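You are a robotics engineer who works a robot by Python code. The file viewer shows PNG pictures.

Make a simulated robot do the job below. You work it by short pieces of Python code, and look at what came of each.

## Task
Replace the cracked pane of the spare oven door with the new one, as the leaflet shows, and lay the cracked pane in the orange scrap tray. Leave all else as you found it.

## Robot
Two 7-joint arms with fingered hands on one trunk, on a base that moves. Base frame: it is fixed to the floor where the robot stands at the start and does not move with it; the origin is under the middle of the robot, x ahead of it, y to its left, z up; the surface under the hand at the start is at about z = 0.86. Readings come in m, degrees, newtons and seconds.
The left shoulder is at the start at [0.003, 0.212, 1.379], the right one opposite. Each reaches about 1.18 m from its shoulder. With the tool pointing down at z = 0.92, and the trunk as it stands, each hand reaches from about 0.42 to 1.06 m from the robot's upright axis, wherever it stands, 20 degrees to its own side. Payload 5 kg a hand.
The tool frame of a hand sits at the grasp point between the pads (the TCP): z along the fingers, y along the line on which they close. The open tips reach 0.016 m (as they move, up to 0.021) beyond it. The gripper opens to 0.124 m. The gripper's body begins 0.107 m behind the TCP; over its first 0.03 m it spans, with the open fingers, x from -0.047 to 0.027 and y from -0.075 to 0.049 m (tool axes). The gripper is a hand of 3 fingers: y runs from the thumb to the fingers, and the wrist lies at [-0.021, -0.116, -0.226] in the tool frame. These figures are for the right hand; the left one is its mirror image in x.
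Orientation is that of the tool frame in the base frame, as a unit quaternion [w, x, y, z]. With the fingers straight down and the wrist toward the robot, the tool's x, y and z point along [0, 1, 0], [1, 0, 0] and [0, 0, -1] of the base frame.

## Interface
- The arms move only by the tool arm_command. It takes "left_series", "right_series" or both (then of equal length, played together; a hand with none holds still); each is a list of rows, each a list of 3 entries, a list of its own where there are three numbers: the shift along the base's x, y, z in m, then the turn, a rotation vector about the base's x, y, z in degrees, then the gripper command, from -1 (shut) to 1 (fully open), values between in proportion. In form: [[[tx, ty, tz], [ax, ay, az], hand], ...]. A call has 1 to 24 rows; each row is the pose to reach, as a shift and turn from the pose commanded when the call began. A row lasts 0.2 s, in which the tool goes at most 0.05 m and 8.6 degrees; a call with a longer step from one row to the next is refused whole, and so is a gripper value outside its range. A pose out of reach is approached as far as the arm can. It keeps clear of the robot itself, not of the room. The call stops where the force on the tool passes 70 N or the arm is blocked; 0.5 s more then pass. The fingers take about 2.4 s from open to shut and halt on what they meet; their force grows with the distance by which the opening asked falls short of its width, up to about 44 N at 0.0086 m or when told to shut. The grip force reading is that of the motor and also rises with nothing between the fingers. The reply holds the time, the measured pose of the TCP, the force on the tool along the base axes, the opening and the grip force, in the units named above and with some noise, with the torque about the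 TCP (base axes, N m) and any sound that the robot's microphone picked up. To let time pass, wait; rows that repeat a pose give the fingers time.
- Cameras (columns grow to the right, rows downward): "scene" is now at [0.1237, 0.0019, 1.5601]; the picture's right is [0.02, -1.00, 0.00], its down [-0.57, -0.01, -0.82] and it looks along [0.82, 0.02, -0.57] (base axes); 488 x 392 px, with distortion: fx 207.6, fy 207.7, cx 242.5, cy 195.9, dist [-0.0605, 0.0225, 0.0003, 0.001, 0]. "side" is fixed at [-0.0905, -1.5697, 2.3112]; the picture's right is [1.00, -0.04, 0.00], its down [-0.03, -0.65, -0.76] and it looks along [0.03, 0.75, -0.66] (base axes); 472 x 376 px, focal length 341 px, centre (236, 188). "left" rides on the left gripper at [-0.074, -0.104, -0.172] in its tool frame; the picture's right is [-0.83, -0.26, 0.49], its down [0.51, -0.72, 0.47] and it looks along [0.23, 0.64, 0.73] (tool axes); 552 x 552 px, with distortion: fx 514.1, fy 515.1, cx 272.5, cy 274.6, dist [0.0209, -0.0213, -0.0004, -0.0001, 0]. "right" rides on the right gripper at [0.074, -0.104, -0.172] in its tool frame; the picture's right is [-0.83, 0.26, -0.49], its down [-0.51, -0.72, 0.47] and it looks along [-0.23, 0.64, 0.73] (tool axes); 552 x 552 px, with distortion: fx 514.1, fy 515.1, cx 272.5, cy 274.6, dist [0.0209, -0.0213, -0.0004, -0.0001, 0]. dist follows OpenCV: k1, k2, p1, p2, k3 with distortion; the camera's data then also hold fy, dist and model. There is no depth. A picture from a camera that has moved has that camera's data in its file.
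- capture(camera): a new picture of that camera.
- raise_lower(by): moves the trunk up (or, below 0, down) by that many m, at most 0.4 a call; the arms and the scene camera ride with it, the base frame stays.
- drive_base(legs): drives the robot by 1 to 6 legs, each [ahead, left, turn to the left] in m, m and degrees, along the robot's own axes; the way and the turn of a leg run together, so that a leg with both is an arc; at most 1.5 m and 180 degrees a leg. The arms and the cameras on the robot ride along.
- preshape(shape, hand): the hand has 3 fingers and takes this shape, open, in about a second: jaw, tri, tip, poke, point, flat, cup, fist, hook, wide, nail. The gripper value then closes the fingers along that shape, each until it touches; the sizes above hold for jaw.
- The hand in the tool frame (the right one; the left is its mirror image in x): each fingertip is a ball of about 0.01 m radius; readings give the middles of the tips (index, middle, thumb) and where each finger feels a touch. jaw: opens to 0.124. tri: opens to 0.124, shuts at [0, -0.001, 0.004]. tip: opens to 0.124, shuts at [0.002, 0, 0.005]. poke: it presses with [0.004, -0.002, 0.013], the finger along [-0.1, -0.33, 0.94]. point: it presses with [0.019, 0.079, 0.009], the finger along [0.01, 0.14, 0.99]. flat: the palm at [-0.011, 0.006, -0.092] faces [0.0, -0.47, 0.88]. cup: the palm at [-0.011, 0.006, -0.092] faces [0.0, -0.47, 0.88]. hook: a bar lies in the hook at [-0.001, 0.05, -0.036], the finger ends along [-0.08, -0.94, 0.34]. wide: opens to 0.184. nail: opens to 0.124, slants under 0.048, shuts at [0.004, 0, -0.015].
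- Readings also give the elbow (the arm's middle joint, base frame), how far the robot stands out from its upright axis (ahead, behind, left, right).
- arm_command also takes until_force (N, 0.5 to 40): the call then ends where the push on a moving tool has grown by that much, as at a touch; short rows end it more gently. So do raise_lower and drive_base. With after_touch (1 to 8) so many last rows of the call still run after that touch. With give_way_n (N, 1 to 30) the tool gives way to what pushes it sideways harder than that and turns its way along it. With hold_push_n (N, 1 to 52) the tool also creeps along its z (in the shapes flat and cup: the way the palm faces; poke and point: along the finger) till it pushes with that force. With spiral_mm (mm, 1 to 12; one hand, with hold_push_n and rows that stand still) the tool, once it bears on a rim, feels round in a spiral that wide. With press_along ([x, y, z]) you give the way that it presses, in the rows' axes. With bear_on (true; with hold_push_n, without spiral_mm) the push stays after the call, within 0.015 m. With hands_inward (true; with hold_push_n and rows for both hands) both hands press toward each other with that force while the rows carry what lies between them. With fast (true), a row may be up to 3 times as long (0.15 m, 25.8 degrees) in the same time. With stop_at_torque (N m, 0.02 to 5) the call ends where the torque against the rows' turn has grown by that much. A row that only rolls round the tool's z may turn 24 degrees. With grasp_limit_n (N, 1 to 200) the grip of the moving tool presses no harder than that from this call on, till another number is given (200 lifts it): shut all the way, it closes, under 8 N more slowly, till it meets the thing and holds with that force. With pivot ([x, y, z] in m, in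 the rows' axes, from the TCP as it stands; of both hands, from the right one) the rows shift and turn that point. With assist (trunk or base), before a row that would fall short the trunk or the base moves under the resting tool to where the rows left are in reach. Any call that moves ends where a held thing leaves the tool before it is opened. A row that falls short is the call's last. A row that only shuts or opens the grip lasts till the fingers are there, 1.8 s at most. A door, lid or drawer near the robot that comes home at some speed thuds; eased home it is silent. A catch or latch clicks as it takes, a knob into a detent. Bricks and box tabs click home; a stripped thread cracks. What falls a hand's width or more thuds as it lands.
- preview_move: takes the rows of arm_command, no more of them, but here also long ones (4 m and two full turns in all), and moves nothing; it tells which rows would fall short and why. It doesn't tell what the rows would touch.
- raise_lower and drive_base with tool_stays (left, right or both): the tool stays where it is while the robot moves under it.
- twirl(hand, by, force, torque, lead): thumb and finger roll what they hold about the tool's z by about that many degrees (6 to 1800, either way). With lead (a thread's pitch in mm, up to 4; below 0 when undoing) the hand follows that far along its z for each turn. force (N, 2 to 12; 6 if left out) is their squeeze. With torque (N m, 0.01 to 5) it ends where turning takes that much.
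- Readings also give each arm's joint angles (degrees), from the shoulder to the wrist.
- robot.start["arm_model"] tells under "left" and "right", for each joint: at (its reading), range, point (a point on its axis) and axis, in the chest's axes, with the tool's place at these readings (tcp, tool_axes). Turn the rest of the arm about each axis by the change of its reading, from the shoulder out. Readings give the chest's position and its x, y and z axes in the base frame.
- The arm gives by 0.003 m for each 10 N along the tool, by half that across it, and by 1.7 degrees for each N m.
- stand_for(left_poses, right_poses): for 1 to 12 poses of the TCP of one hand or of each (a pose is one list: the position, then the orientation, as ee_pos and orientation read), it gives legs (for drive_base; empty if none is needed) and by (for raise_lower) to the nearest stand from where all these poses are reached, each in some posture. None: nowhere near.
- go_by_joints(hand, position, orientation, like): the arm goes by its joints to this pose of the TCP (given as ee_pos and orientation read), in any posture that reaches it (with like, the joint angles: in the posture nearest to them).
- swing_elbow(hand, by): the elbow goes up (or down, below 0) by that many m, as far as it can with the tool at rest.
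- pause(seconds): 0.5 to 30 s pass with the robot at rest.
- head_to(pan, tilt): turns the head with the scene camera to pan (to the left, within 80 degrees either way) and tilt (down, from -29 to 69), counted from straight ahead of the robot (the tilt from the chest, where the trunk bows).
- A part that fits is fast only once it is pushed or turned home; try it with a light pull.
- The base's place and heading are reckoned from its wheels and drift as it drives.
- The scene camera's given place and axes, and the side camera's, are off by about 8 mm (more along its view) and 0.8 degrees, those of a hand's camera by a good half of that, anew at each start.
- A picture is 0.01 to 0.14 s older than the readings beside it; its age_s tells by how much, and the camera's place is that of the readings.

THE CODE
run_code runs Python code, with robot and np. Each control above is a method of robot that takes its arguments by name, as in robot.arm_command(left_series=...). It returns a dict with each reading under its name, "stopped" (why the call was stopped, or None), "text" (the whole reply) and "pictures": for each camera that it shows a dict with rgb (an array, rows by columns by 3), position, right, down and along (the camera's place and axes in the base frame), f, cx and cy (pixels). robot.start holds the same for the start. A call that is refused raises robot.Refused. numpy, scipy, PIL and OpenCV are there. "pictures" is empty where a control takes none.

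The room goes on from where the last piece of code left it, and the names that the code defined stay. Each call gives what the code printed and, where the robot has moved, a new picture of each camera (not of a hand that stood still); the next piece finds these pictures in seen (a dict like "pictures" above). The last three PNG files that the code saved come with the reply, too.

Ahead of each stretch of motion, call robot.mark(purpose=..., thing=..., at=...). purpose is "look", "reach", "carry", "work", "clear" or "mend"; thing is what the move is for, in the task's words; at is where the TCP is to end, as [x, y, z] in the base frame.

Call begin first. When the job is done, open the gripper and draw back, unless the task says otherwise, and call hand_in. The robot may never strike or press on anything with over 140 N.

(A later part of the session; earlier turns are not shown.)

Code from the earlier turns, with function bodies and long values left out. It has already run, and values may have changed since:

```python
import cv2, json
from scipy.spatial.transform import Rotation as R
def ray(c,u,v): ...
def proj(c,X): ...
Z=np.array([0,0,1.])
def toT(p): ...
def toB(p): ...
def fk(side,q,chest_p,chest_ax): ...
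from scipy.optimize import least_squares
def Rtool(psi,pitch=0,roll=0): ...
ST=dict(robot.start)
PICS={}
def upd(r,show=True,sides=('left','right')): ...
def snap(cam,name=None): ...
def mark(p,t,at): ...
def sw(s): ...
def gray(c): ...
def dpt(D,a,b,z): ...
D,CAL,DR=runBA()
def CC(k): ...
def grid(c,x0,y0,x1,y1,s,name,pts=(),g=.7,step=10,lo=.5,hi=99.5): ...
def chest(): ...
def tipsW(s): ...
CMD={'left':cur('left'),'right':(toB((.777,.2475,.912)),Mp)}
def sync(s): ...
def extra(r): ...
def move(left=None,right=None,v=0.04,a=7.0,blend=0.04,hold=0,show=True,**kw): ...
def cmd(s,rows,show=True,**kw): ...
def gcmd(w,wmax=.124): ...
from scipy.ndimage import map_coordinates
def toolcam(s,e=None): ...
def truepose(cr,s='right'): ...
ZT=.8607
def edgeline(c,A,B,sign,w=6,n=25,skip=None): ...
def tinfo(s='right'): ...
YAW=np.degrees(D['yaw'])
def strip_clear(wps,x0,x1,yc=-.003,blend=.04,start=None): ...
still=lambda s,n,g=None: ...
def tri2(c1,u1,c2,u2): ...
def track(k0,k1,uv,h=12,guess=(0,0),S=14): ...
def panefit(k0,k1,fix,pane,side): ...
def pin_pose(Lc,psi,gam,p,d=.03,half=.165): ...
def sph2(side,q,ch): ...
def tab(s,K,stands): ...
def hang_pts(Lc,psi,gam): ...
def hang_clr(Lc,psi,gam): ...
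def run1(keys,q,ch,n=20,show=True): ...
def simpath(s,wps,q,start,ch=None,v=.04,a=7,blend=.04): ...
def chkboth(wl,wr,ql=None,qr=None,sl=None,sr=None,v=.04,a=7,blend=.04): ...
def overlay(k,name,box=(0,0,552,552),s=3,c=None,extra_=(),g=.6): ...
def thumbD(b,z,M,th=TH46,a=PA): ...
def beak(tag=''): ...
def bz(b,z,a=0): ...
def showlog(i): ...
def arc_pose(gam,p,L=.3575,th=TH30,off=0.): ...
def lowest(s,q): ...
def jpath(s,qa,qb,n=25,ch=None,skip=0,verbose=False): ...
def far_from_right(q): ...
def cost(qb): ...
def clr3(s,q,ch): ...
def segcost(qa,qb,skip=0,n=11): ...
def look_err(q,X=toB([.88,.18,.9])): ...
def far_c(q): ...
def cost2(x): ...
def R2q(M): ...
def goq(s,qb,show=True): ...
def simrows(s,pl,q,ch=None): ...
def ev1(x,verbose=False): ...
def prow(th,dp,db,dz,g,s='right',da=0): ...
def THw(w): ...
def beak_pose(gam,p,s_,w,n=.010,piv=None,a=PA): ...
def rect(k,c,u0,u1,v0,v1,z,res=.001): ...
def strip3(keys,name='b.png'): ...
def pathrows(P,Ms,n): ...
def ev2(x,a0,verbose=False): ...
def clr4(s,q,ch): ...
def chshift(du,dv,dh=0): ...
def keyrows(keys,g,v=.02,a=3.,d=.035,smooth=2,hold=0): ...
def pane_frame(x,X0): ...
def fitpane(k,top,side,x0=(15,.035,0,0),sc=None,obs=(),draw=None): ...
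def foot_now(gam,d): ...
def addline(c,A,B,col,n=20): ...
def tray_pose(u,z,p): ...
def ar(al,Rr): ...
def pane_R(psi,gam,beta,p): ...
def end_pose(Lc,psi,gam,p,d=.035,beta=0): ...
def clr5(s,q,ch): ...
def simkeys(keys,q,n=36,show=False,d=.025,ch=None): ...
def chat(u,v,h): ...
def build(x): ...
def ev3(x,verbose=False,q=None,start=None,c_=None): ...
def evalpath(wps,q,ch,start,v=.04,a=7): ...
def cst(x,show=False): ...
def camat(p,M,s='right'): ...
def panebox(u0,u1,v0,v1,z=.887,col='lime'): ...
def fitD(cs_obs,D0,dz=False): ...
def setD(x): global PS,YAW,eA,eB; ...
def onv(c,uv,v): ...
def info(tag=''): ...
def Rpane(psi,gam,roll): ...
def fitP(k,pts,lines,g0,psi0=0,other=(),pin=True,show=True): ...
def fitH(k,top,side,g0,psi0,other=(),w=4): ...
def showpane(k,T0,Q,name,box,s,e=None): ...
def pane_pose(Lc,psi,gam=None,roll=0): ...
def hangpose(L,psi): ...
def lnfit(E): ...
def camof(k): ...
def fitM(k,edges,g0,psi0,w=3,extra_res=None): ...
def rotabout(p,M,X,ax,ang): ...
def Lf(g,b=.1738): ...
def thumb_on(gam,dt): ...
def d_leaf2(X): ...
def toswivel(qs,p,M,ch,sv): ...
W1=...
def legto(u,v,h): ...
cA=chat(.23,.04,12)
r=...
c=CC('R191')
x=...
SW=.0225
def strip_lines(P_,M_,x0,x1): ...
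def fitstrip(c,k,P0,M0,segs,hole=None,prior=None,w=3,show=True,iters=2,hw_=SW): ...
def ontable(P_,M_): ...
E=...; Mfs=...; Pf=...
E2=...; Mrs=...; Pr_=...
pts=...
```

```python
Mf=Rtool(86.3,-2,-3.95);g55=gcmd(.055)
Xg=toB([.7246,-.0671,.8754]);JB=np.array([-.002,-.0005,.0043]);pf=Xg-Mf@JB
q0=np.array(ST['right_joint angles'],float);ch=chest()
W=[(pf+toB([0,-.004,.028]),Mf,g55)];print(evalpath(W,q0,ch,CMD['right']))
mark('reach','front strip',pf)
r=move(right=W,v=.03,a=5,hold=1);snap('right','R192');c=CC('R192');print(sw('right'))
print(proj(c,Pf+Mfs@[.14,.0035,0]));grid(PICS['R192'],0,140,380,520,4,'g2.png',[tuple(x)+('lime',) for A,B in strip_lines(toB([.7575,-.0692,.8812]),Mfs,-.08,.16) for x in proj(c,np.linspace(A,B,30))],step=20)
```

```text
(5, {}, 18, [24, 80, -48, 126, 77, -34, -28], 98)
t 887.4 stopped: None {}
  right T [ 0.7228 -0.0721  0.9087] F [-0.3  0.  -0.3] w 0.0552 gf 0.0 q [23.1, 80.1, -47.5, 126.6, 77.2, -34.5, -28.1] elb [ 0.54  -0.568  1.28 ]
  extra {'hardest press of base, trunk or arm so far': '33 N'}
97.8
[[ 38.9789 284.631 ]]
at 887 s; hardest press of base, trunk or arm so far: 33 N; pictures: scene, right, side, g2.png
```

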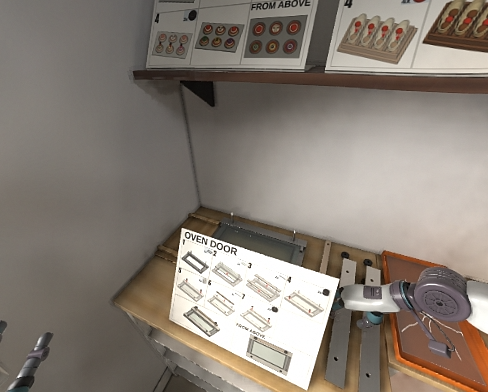

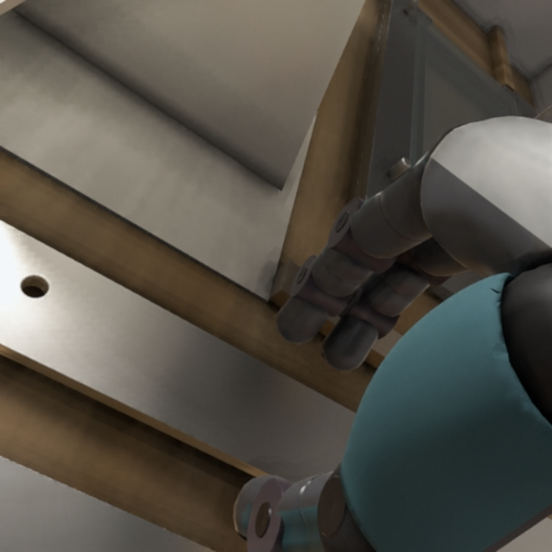

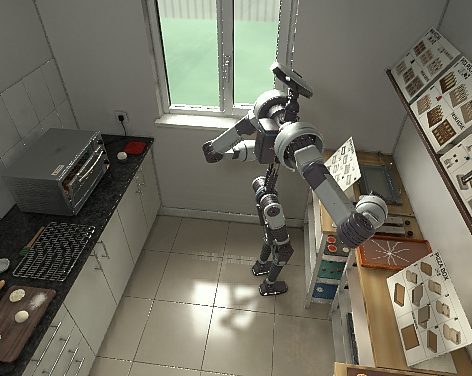

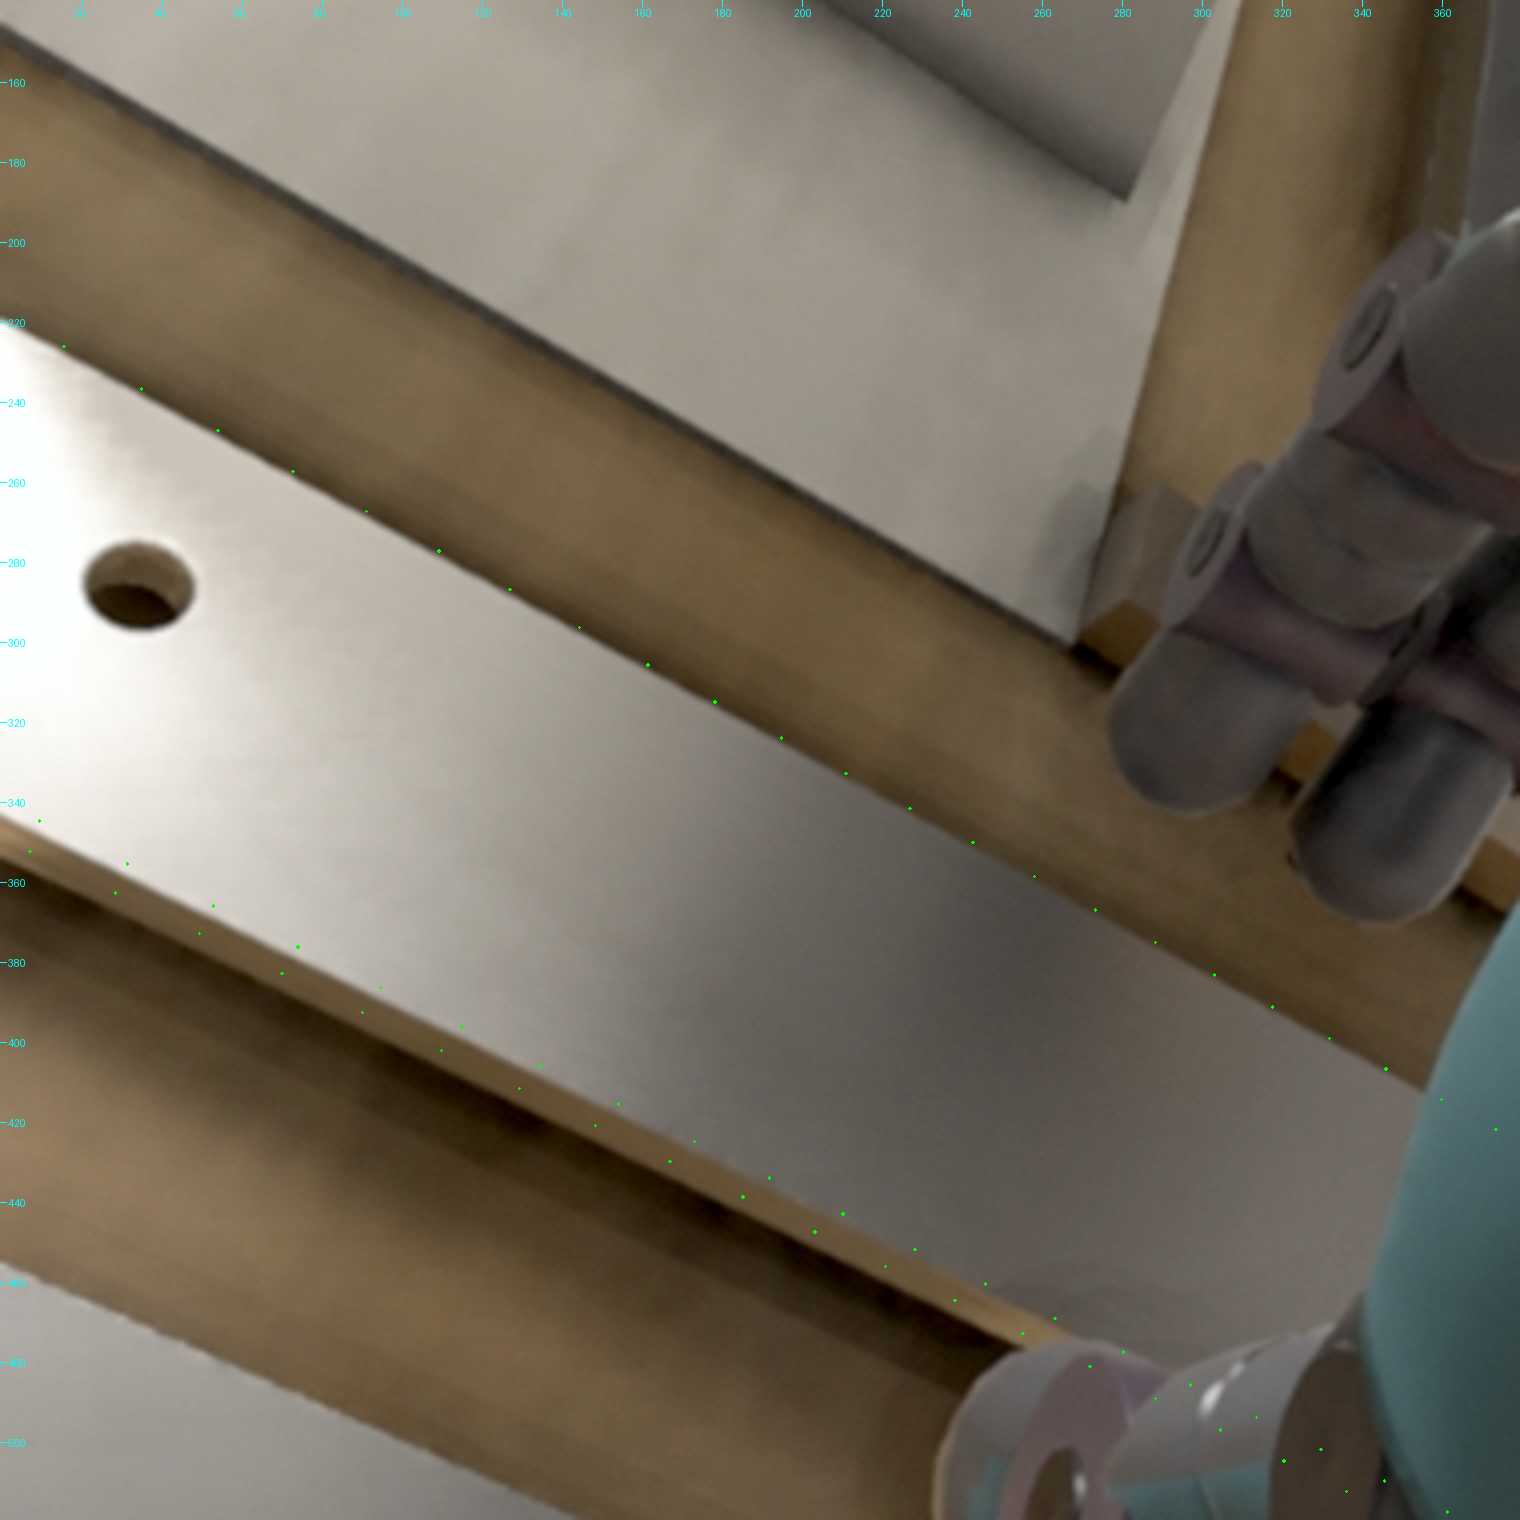

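```python
print(tri2(CC('R191'),(-.3,171.3),c,(34.2,285.8)))
for hw_ in(.0225,.023,.0233):
    Pf,Mfs,E=fitstrip(c,'front %.4f'%hw_,toB([.7575,-.0695,.8812]),Rtool(86.3,0,-3.95),[(.15,.01,0),(.13,.03,0),(.13,.03,0)],hole=(34.2,285.8),prior=ontable,w=4,iters=3,hw_=hw_)
```

```text
(array([ 0.6186, -0.0585,  0.8751]), np.float64(0.0021))
front 0.0225 centre [ 0.7571 -0.0718  0.885 ] psi 86.35 slope x -4.00 y -0.85 res 0.27 [-0.2  0.3  3.7 -2.5 -0.4  0.  -0.2 -0.4  0.3 -0.  -0. ]
front 0.0230 centre [ 0.7569 -0.0702  0.8819] psi 86.31 slope x -4.00 y -1.34 res 0.26 [-0.2  0.4  0.6 -3.9 -0.3  0.  -0.1 -0.1  0.5 -0.  -0. ]
front 0.0233 centre [ 0.7569 -0.0696  0.8809] psi 86.34 slope x -3.96 y -2.20 res 0.17 [-0.1  0.3 -0.3 -6.4 -0.1  0.1 -0.   0.   0.8 -0.  -0. ]
at 887 s; hardest press of base, trunk or arm so far: 33 N; pictures: none, as the robot has not moved
```

```python
Xg=toB([.7240,-.068,.8754]);pf=Xg-Mf@JB
mark('reach','front strip',pf)
r=move(right=[(pf+Z*.015,Mf,g55),(pf,Mf,g55)],v=.007,blend=.005,hold=1);print([toT(x).round(4) for x in tipsW('right')]);tinfo()
if not r['stopped']:
    mark('carry','front strip',pf)
    r=cmd('right',still('right',2,-1),grasp_limit_n=20);print([toT(x).round(4) for x in tipsW('right')]);tinfo();snap('right','R193')
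```

```text
t 889.0 stopped: None {}
  right T [ 0.7224 -0.0706  0.8784] F [ 0.2 -0.1 -0.2] w 0.0551 gf 0.0 q [21.8, 77.9, -48.7, 124.4, 75.2, -33.3, -29.0] elb [ 0.54  -0.562  1.262]
  extra {'hardest press of base, trunk or arm so far': '33 N'}
[array([ 0.7171, -0.031 ,  0.8743]), array([ 0.7407, -0.0343,  0.8758]), array([ 0.7206, -0.1078,  0.8736])]
  tips [[8.2, 39.0, 4.9], [-15.6, 37.3, 4.9], [-0.3, -37.4, 3.6]] touch rel None torque [-0.    0.02  0.  ]
t 890.6 stopped: None {}
  right T [ 0.7222 -0.0706  0.8783] F [ 0.2  0.1 -0.3] w 0.0385 gf 20.2 q [21.8, 77.9, -48.7, 124.4, 75.1, -33.3, -29.0] elb [ 0.54  -0.562  1.262]
  extra {'left_mean force': [0.26, 0.06, 0.08], 'right_mean force': [0.02, 0.22, -0.06], 'right_touch': [[0.0082, 0.0225, 0.0048], [-0.0158, 0.0224, 0.0041], [-0.0006, -0.0227, 0.0042]], 'hardest press of base, trunk or arm so far': '33 N'}
[array([ 0.7168, -0.0416,  0.8737]), array([ 0.7401, -0.0417,  0.8747]), array([ 0.7205, -0.1015,  0.874 ])]
  tips [[7.7, 28.4, 5.1], [-15.6, 29.8, 5.7], [-0.1, -31.1, 3.3]] touch rel [[0.5, -5.9, -0.3], [-0.2, -7.4, -1.6], [-0.5, 8.4, 0.9]] torque [-0.02 -0.03 -0.01]
at 891 s; hardest press of base, trunk or arm so far: 33 N; pictures: scene, right, side
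```

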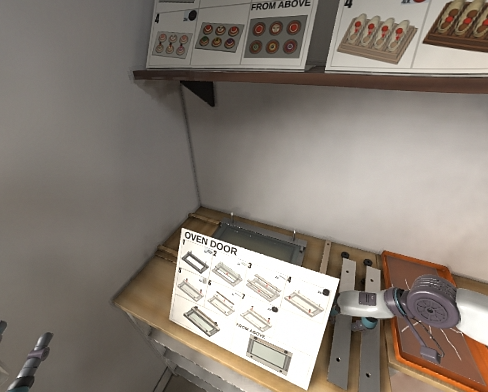

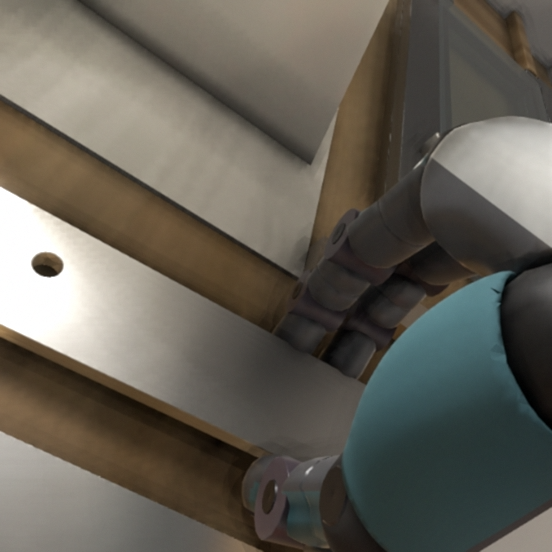

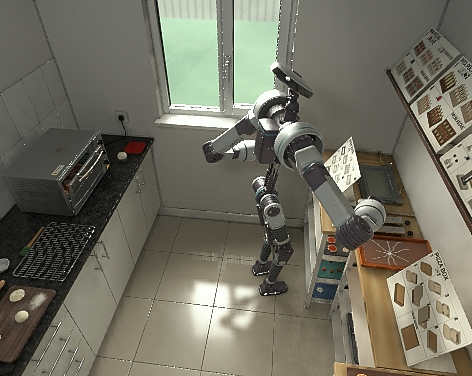

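```python
def holefit(c,P_,M_,r=.005,w=3):
    "centre of the hole's top rim in the picture"
    g=cv2.GaussianBlur(gray(c),(0,0),.6);C=P_+M_@[.14,.0035,0];dxy=np.zeros(2)
    for it in range(3):
        an=np.radians(np.arange(0,360,12));u0=proj(c,C)[0]+dxy;R_=proj(c,C+(np.c_[np.cos(an),np.sin(an),0*an]*r)@M_.T)+dxy;E=[];N=[]
        for a in R_:
            nn=(a-u0)/np.linalg.norm(a-u0);o=np.arange(-w,w+.01,.1) if it==0 else np.arange(-2,2.01,.1);pr=map_coordinates(g,[a[1]+nn[1]*o,a[0]+nn[0]*o],order=3,mode='nearest',prefilter=False);E.append(o[np.gradient(pr).argmax()]);N.append(nn)
        s=least_squares(lambda x:np.array(N)@x[:2]+x[2]-E,[0,0,0],loss='soft_l1',f_scale=.3);dxy+=s.x[:2]
    return proj(c,C)[0]+dxy,s.x[2],float(np.median(np.abs(s.fun)))
def inhand(k,P0,M0,hw_=.0229,show=True):
    c=dict(toolcam('right'));c['rgb']=PICS[k]['rgb'];t=np.array(PICS[k]['st']['right_fingertips']);P_,M_=P0,M0
    pri=lambda P_,M_:[((P_+M_@[.033,0,.0035])[2]-.0043)/.002,(M_[2,1]-.03)/.015]
    for it in range(2):
        h,dr,e=holefit(c,P_,M_,w=6 if it==0 else 3)
        P_,M_,E=fitstrip(c,k,P_,M_,[(.15,.045,0),(.135,.04,0),(.135,.06,0)],hole=h,prior=pri,w=5 if it==0 else 2.5,hw_=hw_,show=False)
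    if show: print(k,'hole px',h.round(1),round(dr,2),round(e,2),'hole in tool',((P_+M_@[.14,.0035,0])*1000).round(2),'far hole',((P_+M_@[-.14,.0035,0])*1000).round(2),'rotvec',R.from_matrix(M_).as_rotvec(degrees=True).round(2))
    return P_,M_,E,c
c=CC('R193');pt,Mt=truepose(c)
P0=Mt.T@(toB([.7569,-.0702,.8815])-pt);M0=Mt.T@Rtool(86.3,0,-3.95);print(P0,R.from_matrix(M0).as_rotvec(degrees=True))
Ph,Mh,E,ct=inhand('R193',P0,M0)
grid(PICS['R193'],0,160,360,500,4,'g2.png',[tuple(e)+('red',) for e in E]+[tuple(x)+('lime',) for A,B in strip_lines(Ph,Mh,0,.16) for x in proj(ct,np.linspace(A,B,30))],step=20)
```

```text
[-0.0351  0.0016 -0.0002] [ 2.0498 -0.0357 -0.0014]
R193 hole px [ 47.2 264. ] 0.94 0.62 hole in tool [107.85  15.21  26.2 ] far hole [-172.1    17.75   21.33] rotvec [-20.61  -0.89  -0.69]
at 891 s; hardest press of base, trunk or arm so far: 33 N; pictures: g2.png
```

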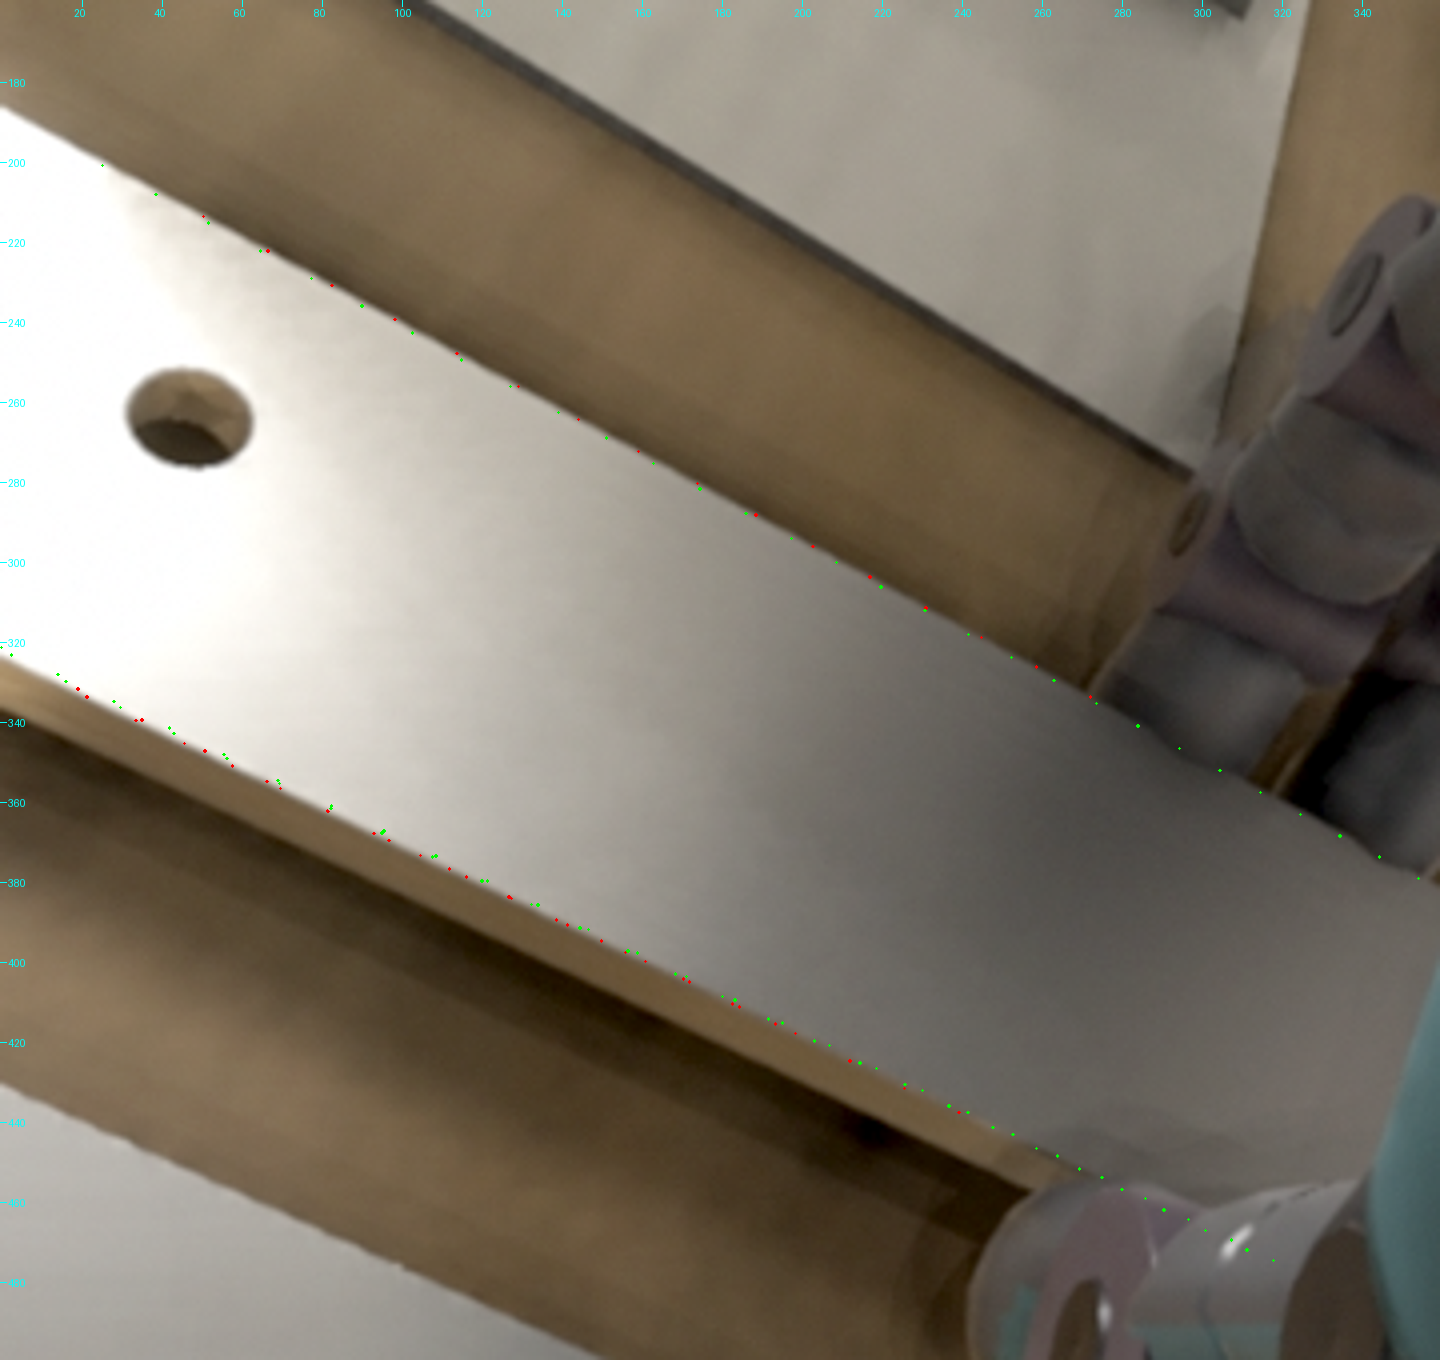

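```python
def inhand(k,P0,M0,hw_=.0227,show=True,xg=.035,sl0=.035,bottom=True):
    c=dict(toolcam('right'));c['rgb']=PICS[k]['rgb'];P_,M_=P0,M0
    pri=lambda P_,M_:[((P_+M_@[xg,0,.0035])[2]-.0040)/.001,(M_[2,1]-sl0)/.012]
    for it in range(3):
        h,dr,e=holefit(c,P_,M_,w=6 if it==0 else 3)
        P_,M_,E=fitstrip(c,k,P_,M_,[(.155,.05,0),(.135,.04,0),(.135,.06,0) if it==2 and bottom else (None,0,0)],hole=h,prior=pri,w=6 if it==0 else 2.5,hw_=hw_,show=False)
    if show: print(k,'hole px',h.round(1),round(dr,2),round(e,2),'hole in tool',((P_+M_@[.14,.0035,0])*1000).round(2),'far hole',((P_+M_@[-.14,.0035,0])*1000).round(2),'rotvec',R.from_matrix(M_).as_rotvec(degrees=True).round(2))
    return P_,M_,E,c
for hw_,bt in((.0227,False),(.0227,True),(.023,True)): Ph,Mh,E,ct=inhand('R193',P0,M0,hw_,bottom=bt)
grid(PICS['R193'],0,160,360,500,4,'g2.png',[tuple(e)+('red',) for e in E]+[tuple(x)+('lime',) for A,B in strip_lines(Ph,Mh,0,.16) for x in proj(ct,np.linspace(A,B,30))],step=20)
```

```text
R193 hole px [ 47.2 263.9] -0.16 0.05 hole in tool [104.24   1.54   0.22] far hole [-175.7     7.14    0.26] rotvec [ 1.77 -0.01 -1.15]
R193 hole px [ 47.2 263.9] -0.16 0.05 hole in tool [103.48  -1.14  -4.64] far hole [-176.42    5.85   -2.46] rotvec [ 4.34  0.39 -1.45]
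R193 hole px [ 47.2 264. ] -0.0 0.09 hole in tool [103.77  -0.12  -2.82] far hole [-176.15    6.36   -1.38] rotvec [ 4.52  0.24 -1.34]
at 891 s; hardest press of base, trunk or arm so far: 33 N; pictures: g2.png
```

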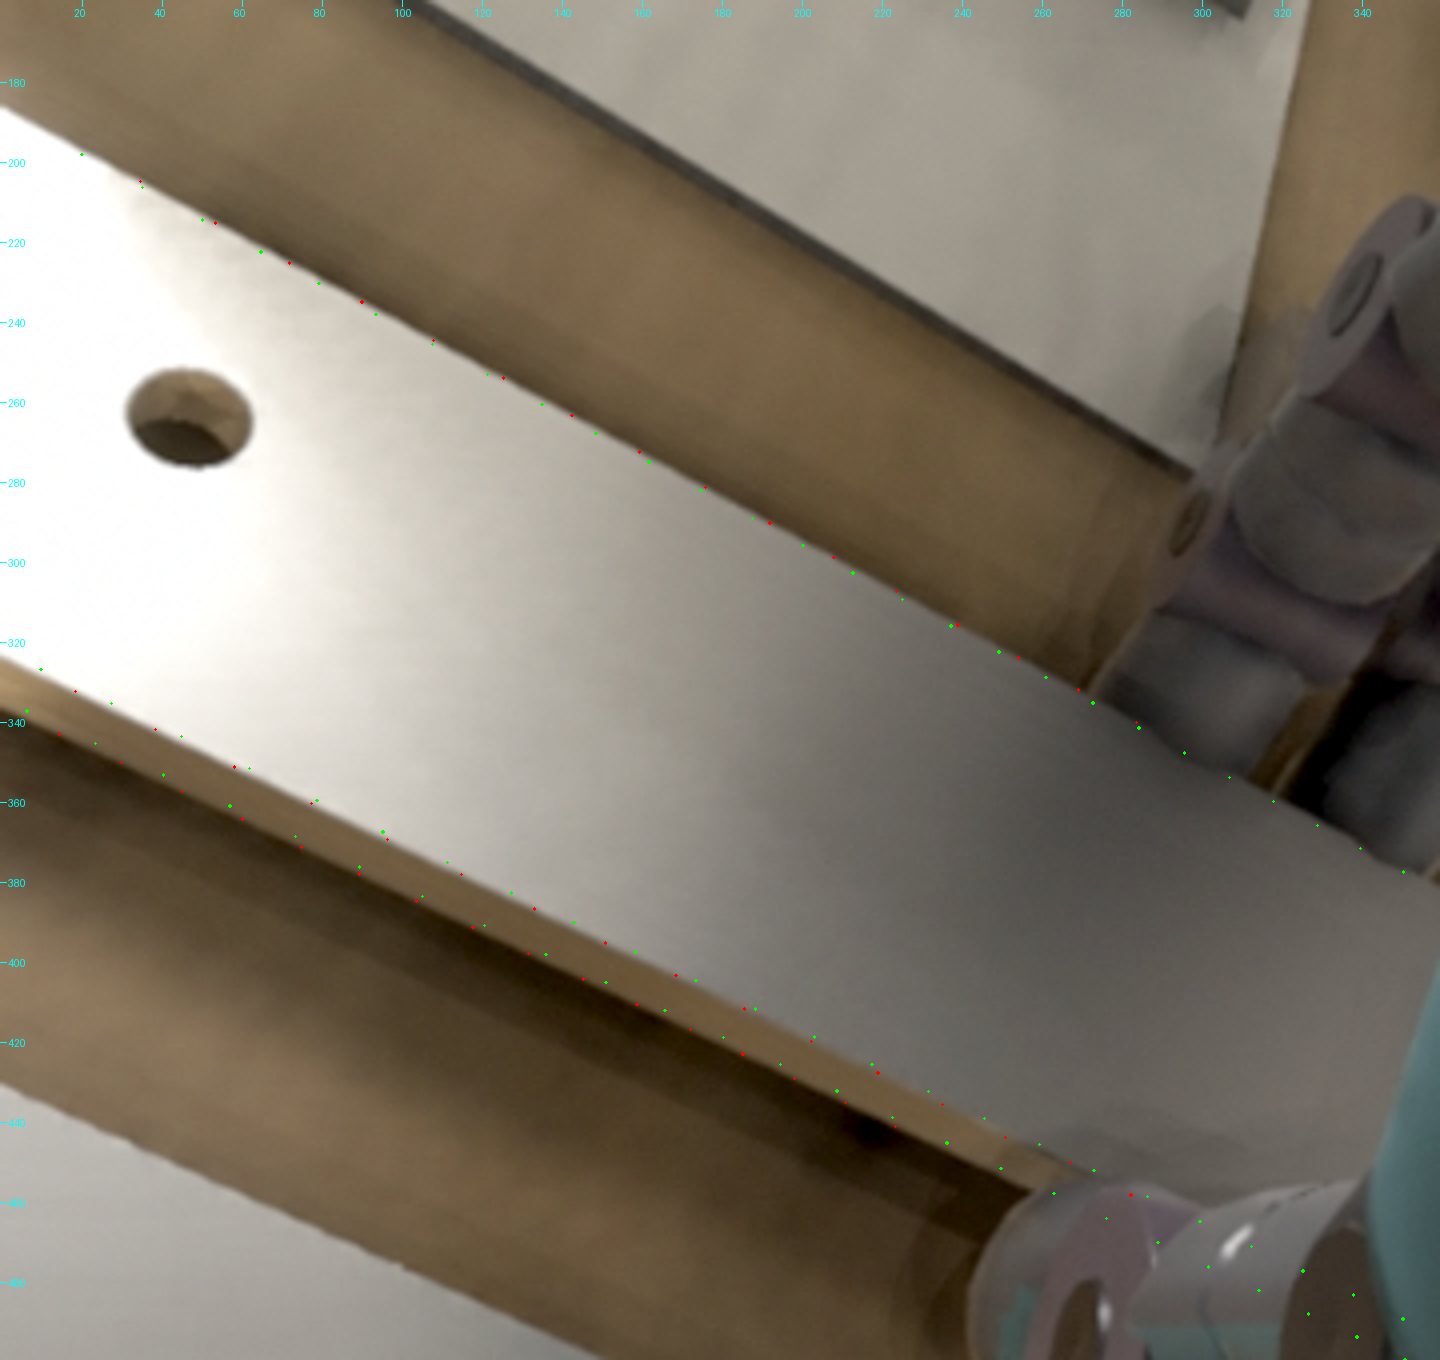

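```python
Ph,Mh,E,ct=inhand('R193',P0,M0,bottom=False)
def strip_pose(psi,hole_xyz,Ph,Mh,roll=0):
    M=Rtool(psi,0,roll)@Mh.T;return np.array(hole_xyz)-M@(Ph+Mh@[.14,.0035,0]),M
pD,MD=strip_pose(180+YAW,dpt(D,-.2025-.022,-.14,.900+.008+.014),Ph,Mh);print(toT(pD))
p,M=CMD['right'];q0=np.array(ST['right_joint angles'],float);ch=chest()
for mid in([((.735,-.068,.925),88),((.775,-.062,.935),112),((.785,-.04,.935),150),((.785,.07,.93),176)],
           [((.735,-.068,.925),88),((.79,-.08,.935),112),((.80,-.05,.935),150),((.785,.07,.93),176)],
           [((.735,-.068,.93),88),((.76,-.10,.95),115),((.77,-.08,.95),155),((.78,.07,.935),178)]):
    wF=[(toB(x),Rtool(ps,-2,-2 if ps<100 else 0),-1) for x,ps in mid]+[(pD,MD,-1)]
    for sv in(None,104):
        qs=q0 if sv is None else toswivel(q0,p,M,ch,sv);print(sv,evalpath(wF,qs,ch,CMD['right'],v=.03,a=6))
    strip_clear(wF,.16,-.231,yc=0)
```

```text
R193 hole px [ 47.2 263.9] -0.16 0.05 hole in tool [104.24   1.54   0.22] far hole [-175.7     7.14    0.26] rotvec [ 1.77 -0.01 -1.15]
[0.7596 0.2439 0.9221]
None (24, {'leaf': (0.02, 'finger'), 'table': (0.064, 'palm'), 'self': (0.003, 'cam')}, 10, [61, 21, -63, 81, 94, -104, -100], 60)
104 (24, {'leaf': (0.02, 'finger'), 'table': (0.064, 'palm'), 'self': (0.015, 'cam')}, 19, [70, 25, -79, 81, 105, -94, -101], 75)
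strip: leaflet 0.017 studs [0.037 0.179] max u 0.994 min z 0.866
None (24, {'leaf': (0.021, 'finger'), 'table': (0.064, 'palm'), 'self': (0.003, 'cam')}, 10, [61, 21, -63, 81, 93, -104, -100], 59)
104 (24, {'leaf': (0.021, 'finger'), 'table': (0.064, 'palm'), 'self': (0.015, 'cam')}, 19, [70, 25, -79, 81, 104, -94, -101], 75)
strip: leaflet 0.017 studs [0.032 0.179] max u 1.007 min z 0.866
None (25, {'leaf': (0.017, 'finger'), 'table': (0.065, 'palm'), 'self': (0.002, 'cam')}, 8, [60, 21, -62, 81, 93, -105, -99], 58)
104 (25, {'leaf': (0.017, 'finger'), 'table': (0.065, 'palm'), 'self': (0.014, 'cam')}, 19, [70, 24, -78, 81, 104, -95, -101], 74)
strip: leaflet 0.017 studs [0.076 0.185] max u 0.980 min z 0.866
at 891 s; hardest press of base, trunk or arm so far: 33 N; pictures: none, as the robot has not moved
```

```python
p,M=CMD['right'];pL=toB([.735,-.069,.925]);ML=Rtool(88,-2,-2)
mark('carry','front strip',pD)
r=move(right=[(p+Z*.012,M,-1),(pL,ML,-1)],v=.014,a=2,blend=.01);tinfo()
q0=np.array(ST['right_joint angles'],float);ch=chest();qs=toswivel(q0,pL,ML,ch,111);dz=fk('right',qs,*ch)[2][3][2]-fk('right',q0,*ch)[2][3][2];print(sw('right'),dz,qs.round())
wF=[(toB(x),Rtool(ps,-2,0),-1) for x,ps in(((.78,-.07,.935),112),((.795,-.045,.935),150),((.795,.08,.93),177))]+[(pD,MD,-1)]
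print(evalpath(wF,qs,ch,CMD['right'],v=.03,a=6));strip_clear(wF,.16,-.231,yc=0)
if not r['stopped'] and ST['right_grip_width']>.03:
    r=robot.swing_elbow(hand='right',by=float(dz));upd(r,sides=('right',));print(sw('right'));print(evalpath(wF,np.array(ST['right_joint angles'],float),chest(),CMD['right'],v=.03,a=6))
```

```text
t 892.1 stopped: None {}
  right T [ 0.7347 -0.0705  0.9254] F [ 0.2  0.1 -1.9] w 0.0391 gf 20.2 q [25.5, 79.4, -46.1, 124.9, 84.8, -38.7, -33.5] elb [ 0.545 -0.566  1.278]
  extra {'right_touch': [[0.0081, 0.0217, 0.0054], [-0.016, 0.0231, 0.0039], [0.0006, -0.0221, 0.0047]], 'hardest press of base, trunk or arm so far': '33 N'}
  tips [[7.6, 27.7, 4.3], [-15.2, 30.4, 5.0], [-0.1, -31.1, 3.3]] touch rel [[0.5, -6.0, 1.1], [-0.8, -7.3, -1.1], [0.7, 9.0, 1.4]] torque [0.   0.05 0.02]
95.5 0.08747703502996673 [ 103.   80. -130.  125.   90.  -25.  -33.]
(22, {'leaf': (0.029, 'finger'), 'shelf': (0.053, 'upper'), 'self': (0.049, 'cam')}, 17, [93, 22, -114, 82, 131, -74, -111], 108)
strip: leaflet 0.017 studs [0.033 0.174] max u 0.999 min z 0.912
t 895.8 stopped: None {}
  right T [ 0.7351 -0.0698  0.9257] F [ 1.1  0.4 -1.3] w 0.0389 gf 19.8 q [101.7, 80.4, -128.6, 125.2, 89.5, -25.5, -32.1] elb [ 0.592 -0.55   1.366]
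110.0
(22, {'leaf': (0.029, 'finger'), 'shelf': (0.056, 'upper'), 'self': (0.048, 'cam')}, 19, [93, 23, -113, 82, 130, -74, -111], 108)
at 896 s; hardest press of base, trunk or arm so far: 33 N; pictures: scene, right, side
```

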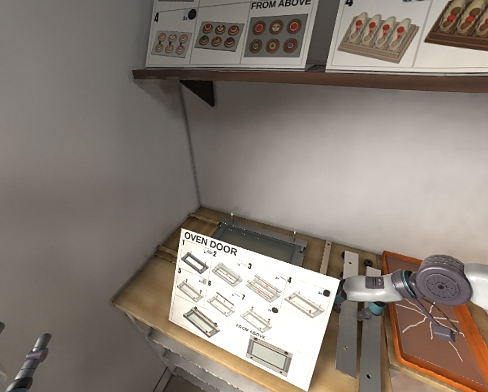

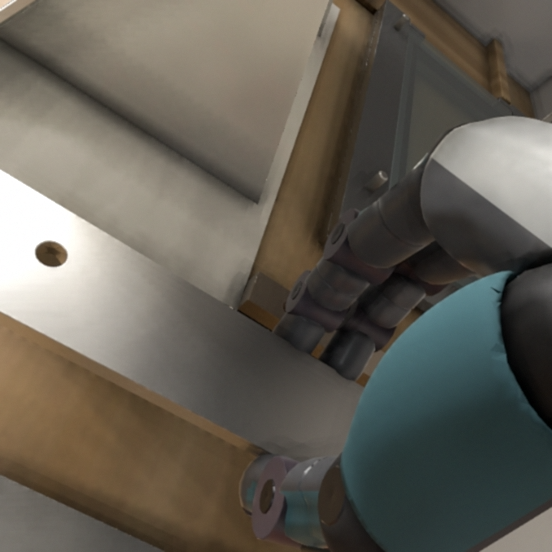

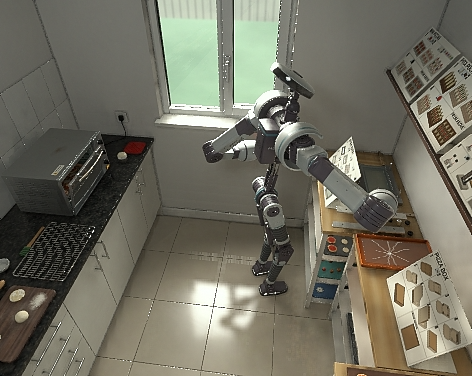

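```python
snap('right','R194')
def inhand(k,P0,M0,hw_=.0227,show=True,xg=.035,sl0=.035,h0=None,zg=.0040):
    c=dict(toolcam('right'));c['rgb']=PICS[k]['rgb'];P_,M_=P0,M0
    if h0 is not None:   # turn about the grip till the hole lands on the given pixel
        G_=P0+M0@[xg,0,.0035]
        def un(x): Rm=R.from_rotvec([0,x[0],0]).as_matrix();return G_+Rm@(P0-G_)+[x[1],0,0],Rm@M0
        s=least_squares(lambda x:proj(c,un(x)[0]+un(x)[1]@[.14,.0035,0])[0]-h0,[0,0],x_scale=[.01,.001]);P_,M_=un(s.x)
    pri=lambda P_,M_:[((P_+M_@[xg,0,.0035])[2]-zg)/.001,(M_[2,1]-sl0)/.012]
    for it in range(3):
        h,dr,e=holefit(c,P_,M_,w=6 if it==0 else 3)
        P_,M_,E=fitstrip(c,k,P_,M_,[(.155,.05,0),(.135,.04,0),(None,0,0)],hole=h,prior=pri,w=6 if it==0 else 2.5,hw_=hw_,show=False)
    if show: print(k,'hole px',h.round(1),round(dr,2),round(e,2),'hole in tool',((P_+M_@[.14,.0035,0])*1000).round(2),'far hole',((P_+M_@[-.14,.0035,0])*1000).round(2),'rotvec',R.from_matrix(M_).as_rotvec(degrees=True).round(2))
    return P_,M_,E,c
Ph,Mh,E,ct=inhand('R194',Ph,Mh,h0=(52,254))
grid(PICS['R194'],0,160,360,500,4,'g2.png',[tuple(e)+('red',) for e in E]+[tuple(x)+('lime',) for A,B in strip_lines(Ph,Mh,0,.16) for x in proj(ct,np.linspace(A,B,30))],step=20)
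```

```text
R194 hole px [ 51.1 253.4] -0.12 0.07 hole in tool [104.51   3.02  -4.6 ] far hole [-175.2     3.75    8.12] rotvec [ 1.69  2.6  -0.19]
at 896 s; hardest press of base, trunk or arm so far: 33 N; pictures: g2.png
```

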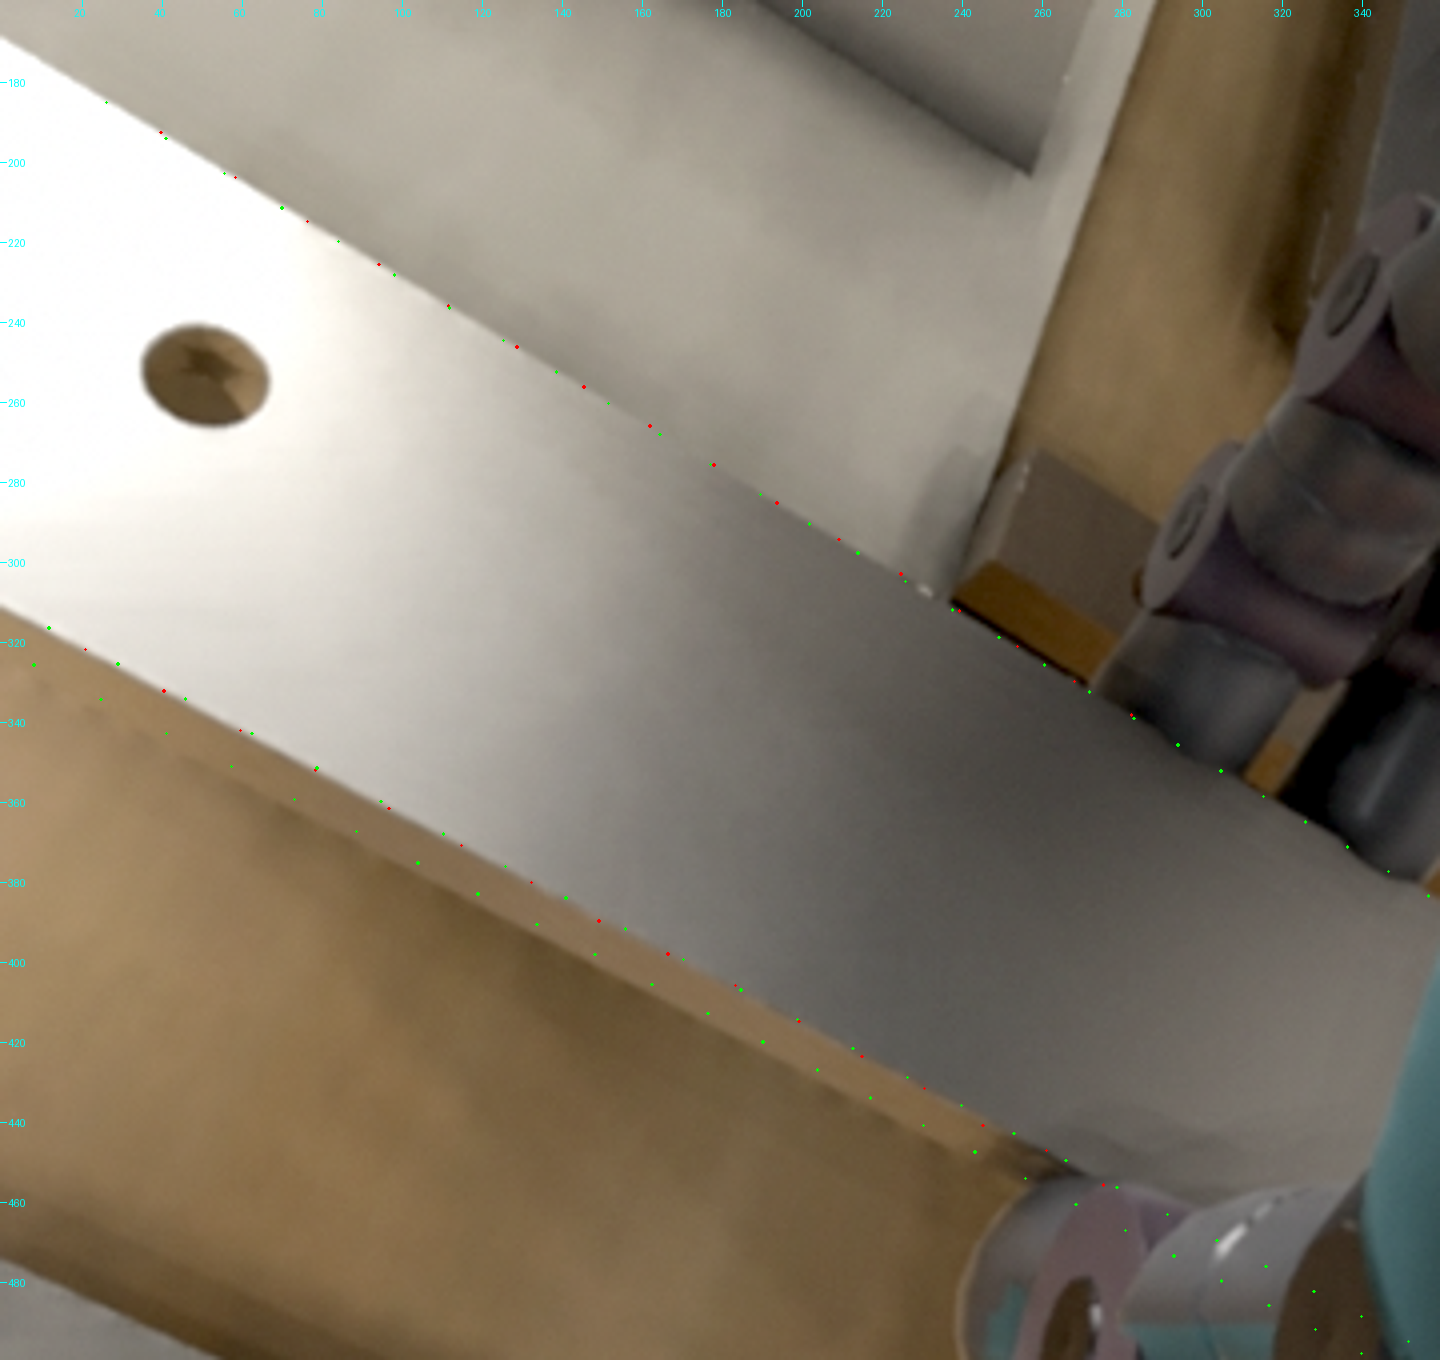

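```python
pD,MD=strip_pose(180+YAW,dpt(D,-.2025-.022,-.14,.900+.008+.016),Ph,Mh,roll=-1)
wF=[(toB(x),Rtool(ps,-2,-4),-1) for x,ps in(((.78,-.07,.937),112),((.795,-.045,.937),150),((.795,.08,.935),177))]+[(pD,MD,-1)]
print(evalpath(wF,np.array(ST['right_joint angles'],float),chest(),CMD['right'],v=.03,a=6))
mark('carry','front strip',pD)
r=move(right=wF,v=.03,a=6,hold=1);tinfo();snap('right','R195');snap('scene','S195')
Ph,Mh,E,ct=inhand('R195',Ph,Mh)
overlay('R195','g2.png',(0,140,380,552),4)
```

```text
(22, {'leaf': (0.028, 'finger'), 'shelf': (0.056, 'upper'), 'self': (0.054, 'cam')}, 19, [93, 24, -113, 84, 130, -72, -114], 107)
t 901.4 stopped: None {}
  right T [0.76   0.2435 0.9258] F [-0.6 -0.  -0.7] w 0.0389 gf 20.0 q [91.3, 24.6, -110.9, 83.2, 128.3, -73.7, -112.8] elb [ 0.791 -0.146  1.326]
  extra {'right_touch': [[0.0082, 0.0208, 0.0051], [-0.016, 0.0223, 0.0042], [0.0013, -0.0227, 0.0039]], 'hardest press of base, trunk or arm so far': '33 N'}
  tips [[7.6, 27.7, 4.3], [-16.3, 29.0, 4.6], [0.4, -30.7, 3.2]] touch rel [[0.6, -6.9, 0.8], [0.3, -6.7, -0.4], [0.9, 8.0, 0.7]] torque [-0.04 -0.04 -0.03]
R195 hole px [ 51.1 255. ] -0.62 0.13 hole in tool [103.9    1.44  -6.36] far hole [-175.5     5.87   11.27] rotvec [ 1.79  3.6  -0.96]
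at 901 s; hardest press of base, trunk or arm so far: 33 N; pictures: scene, right, side, g2.png
```

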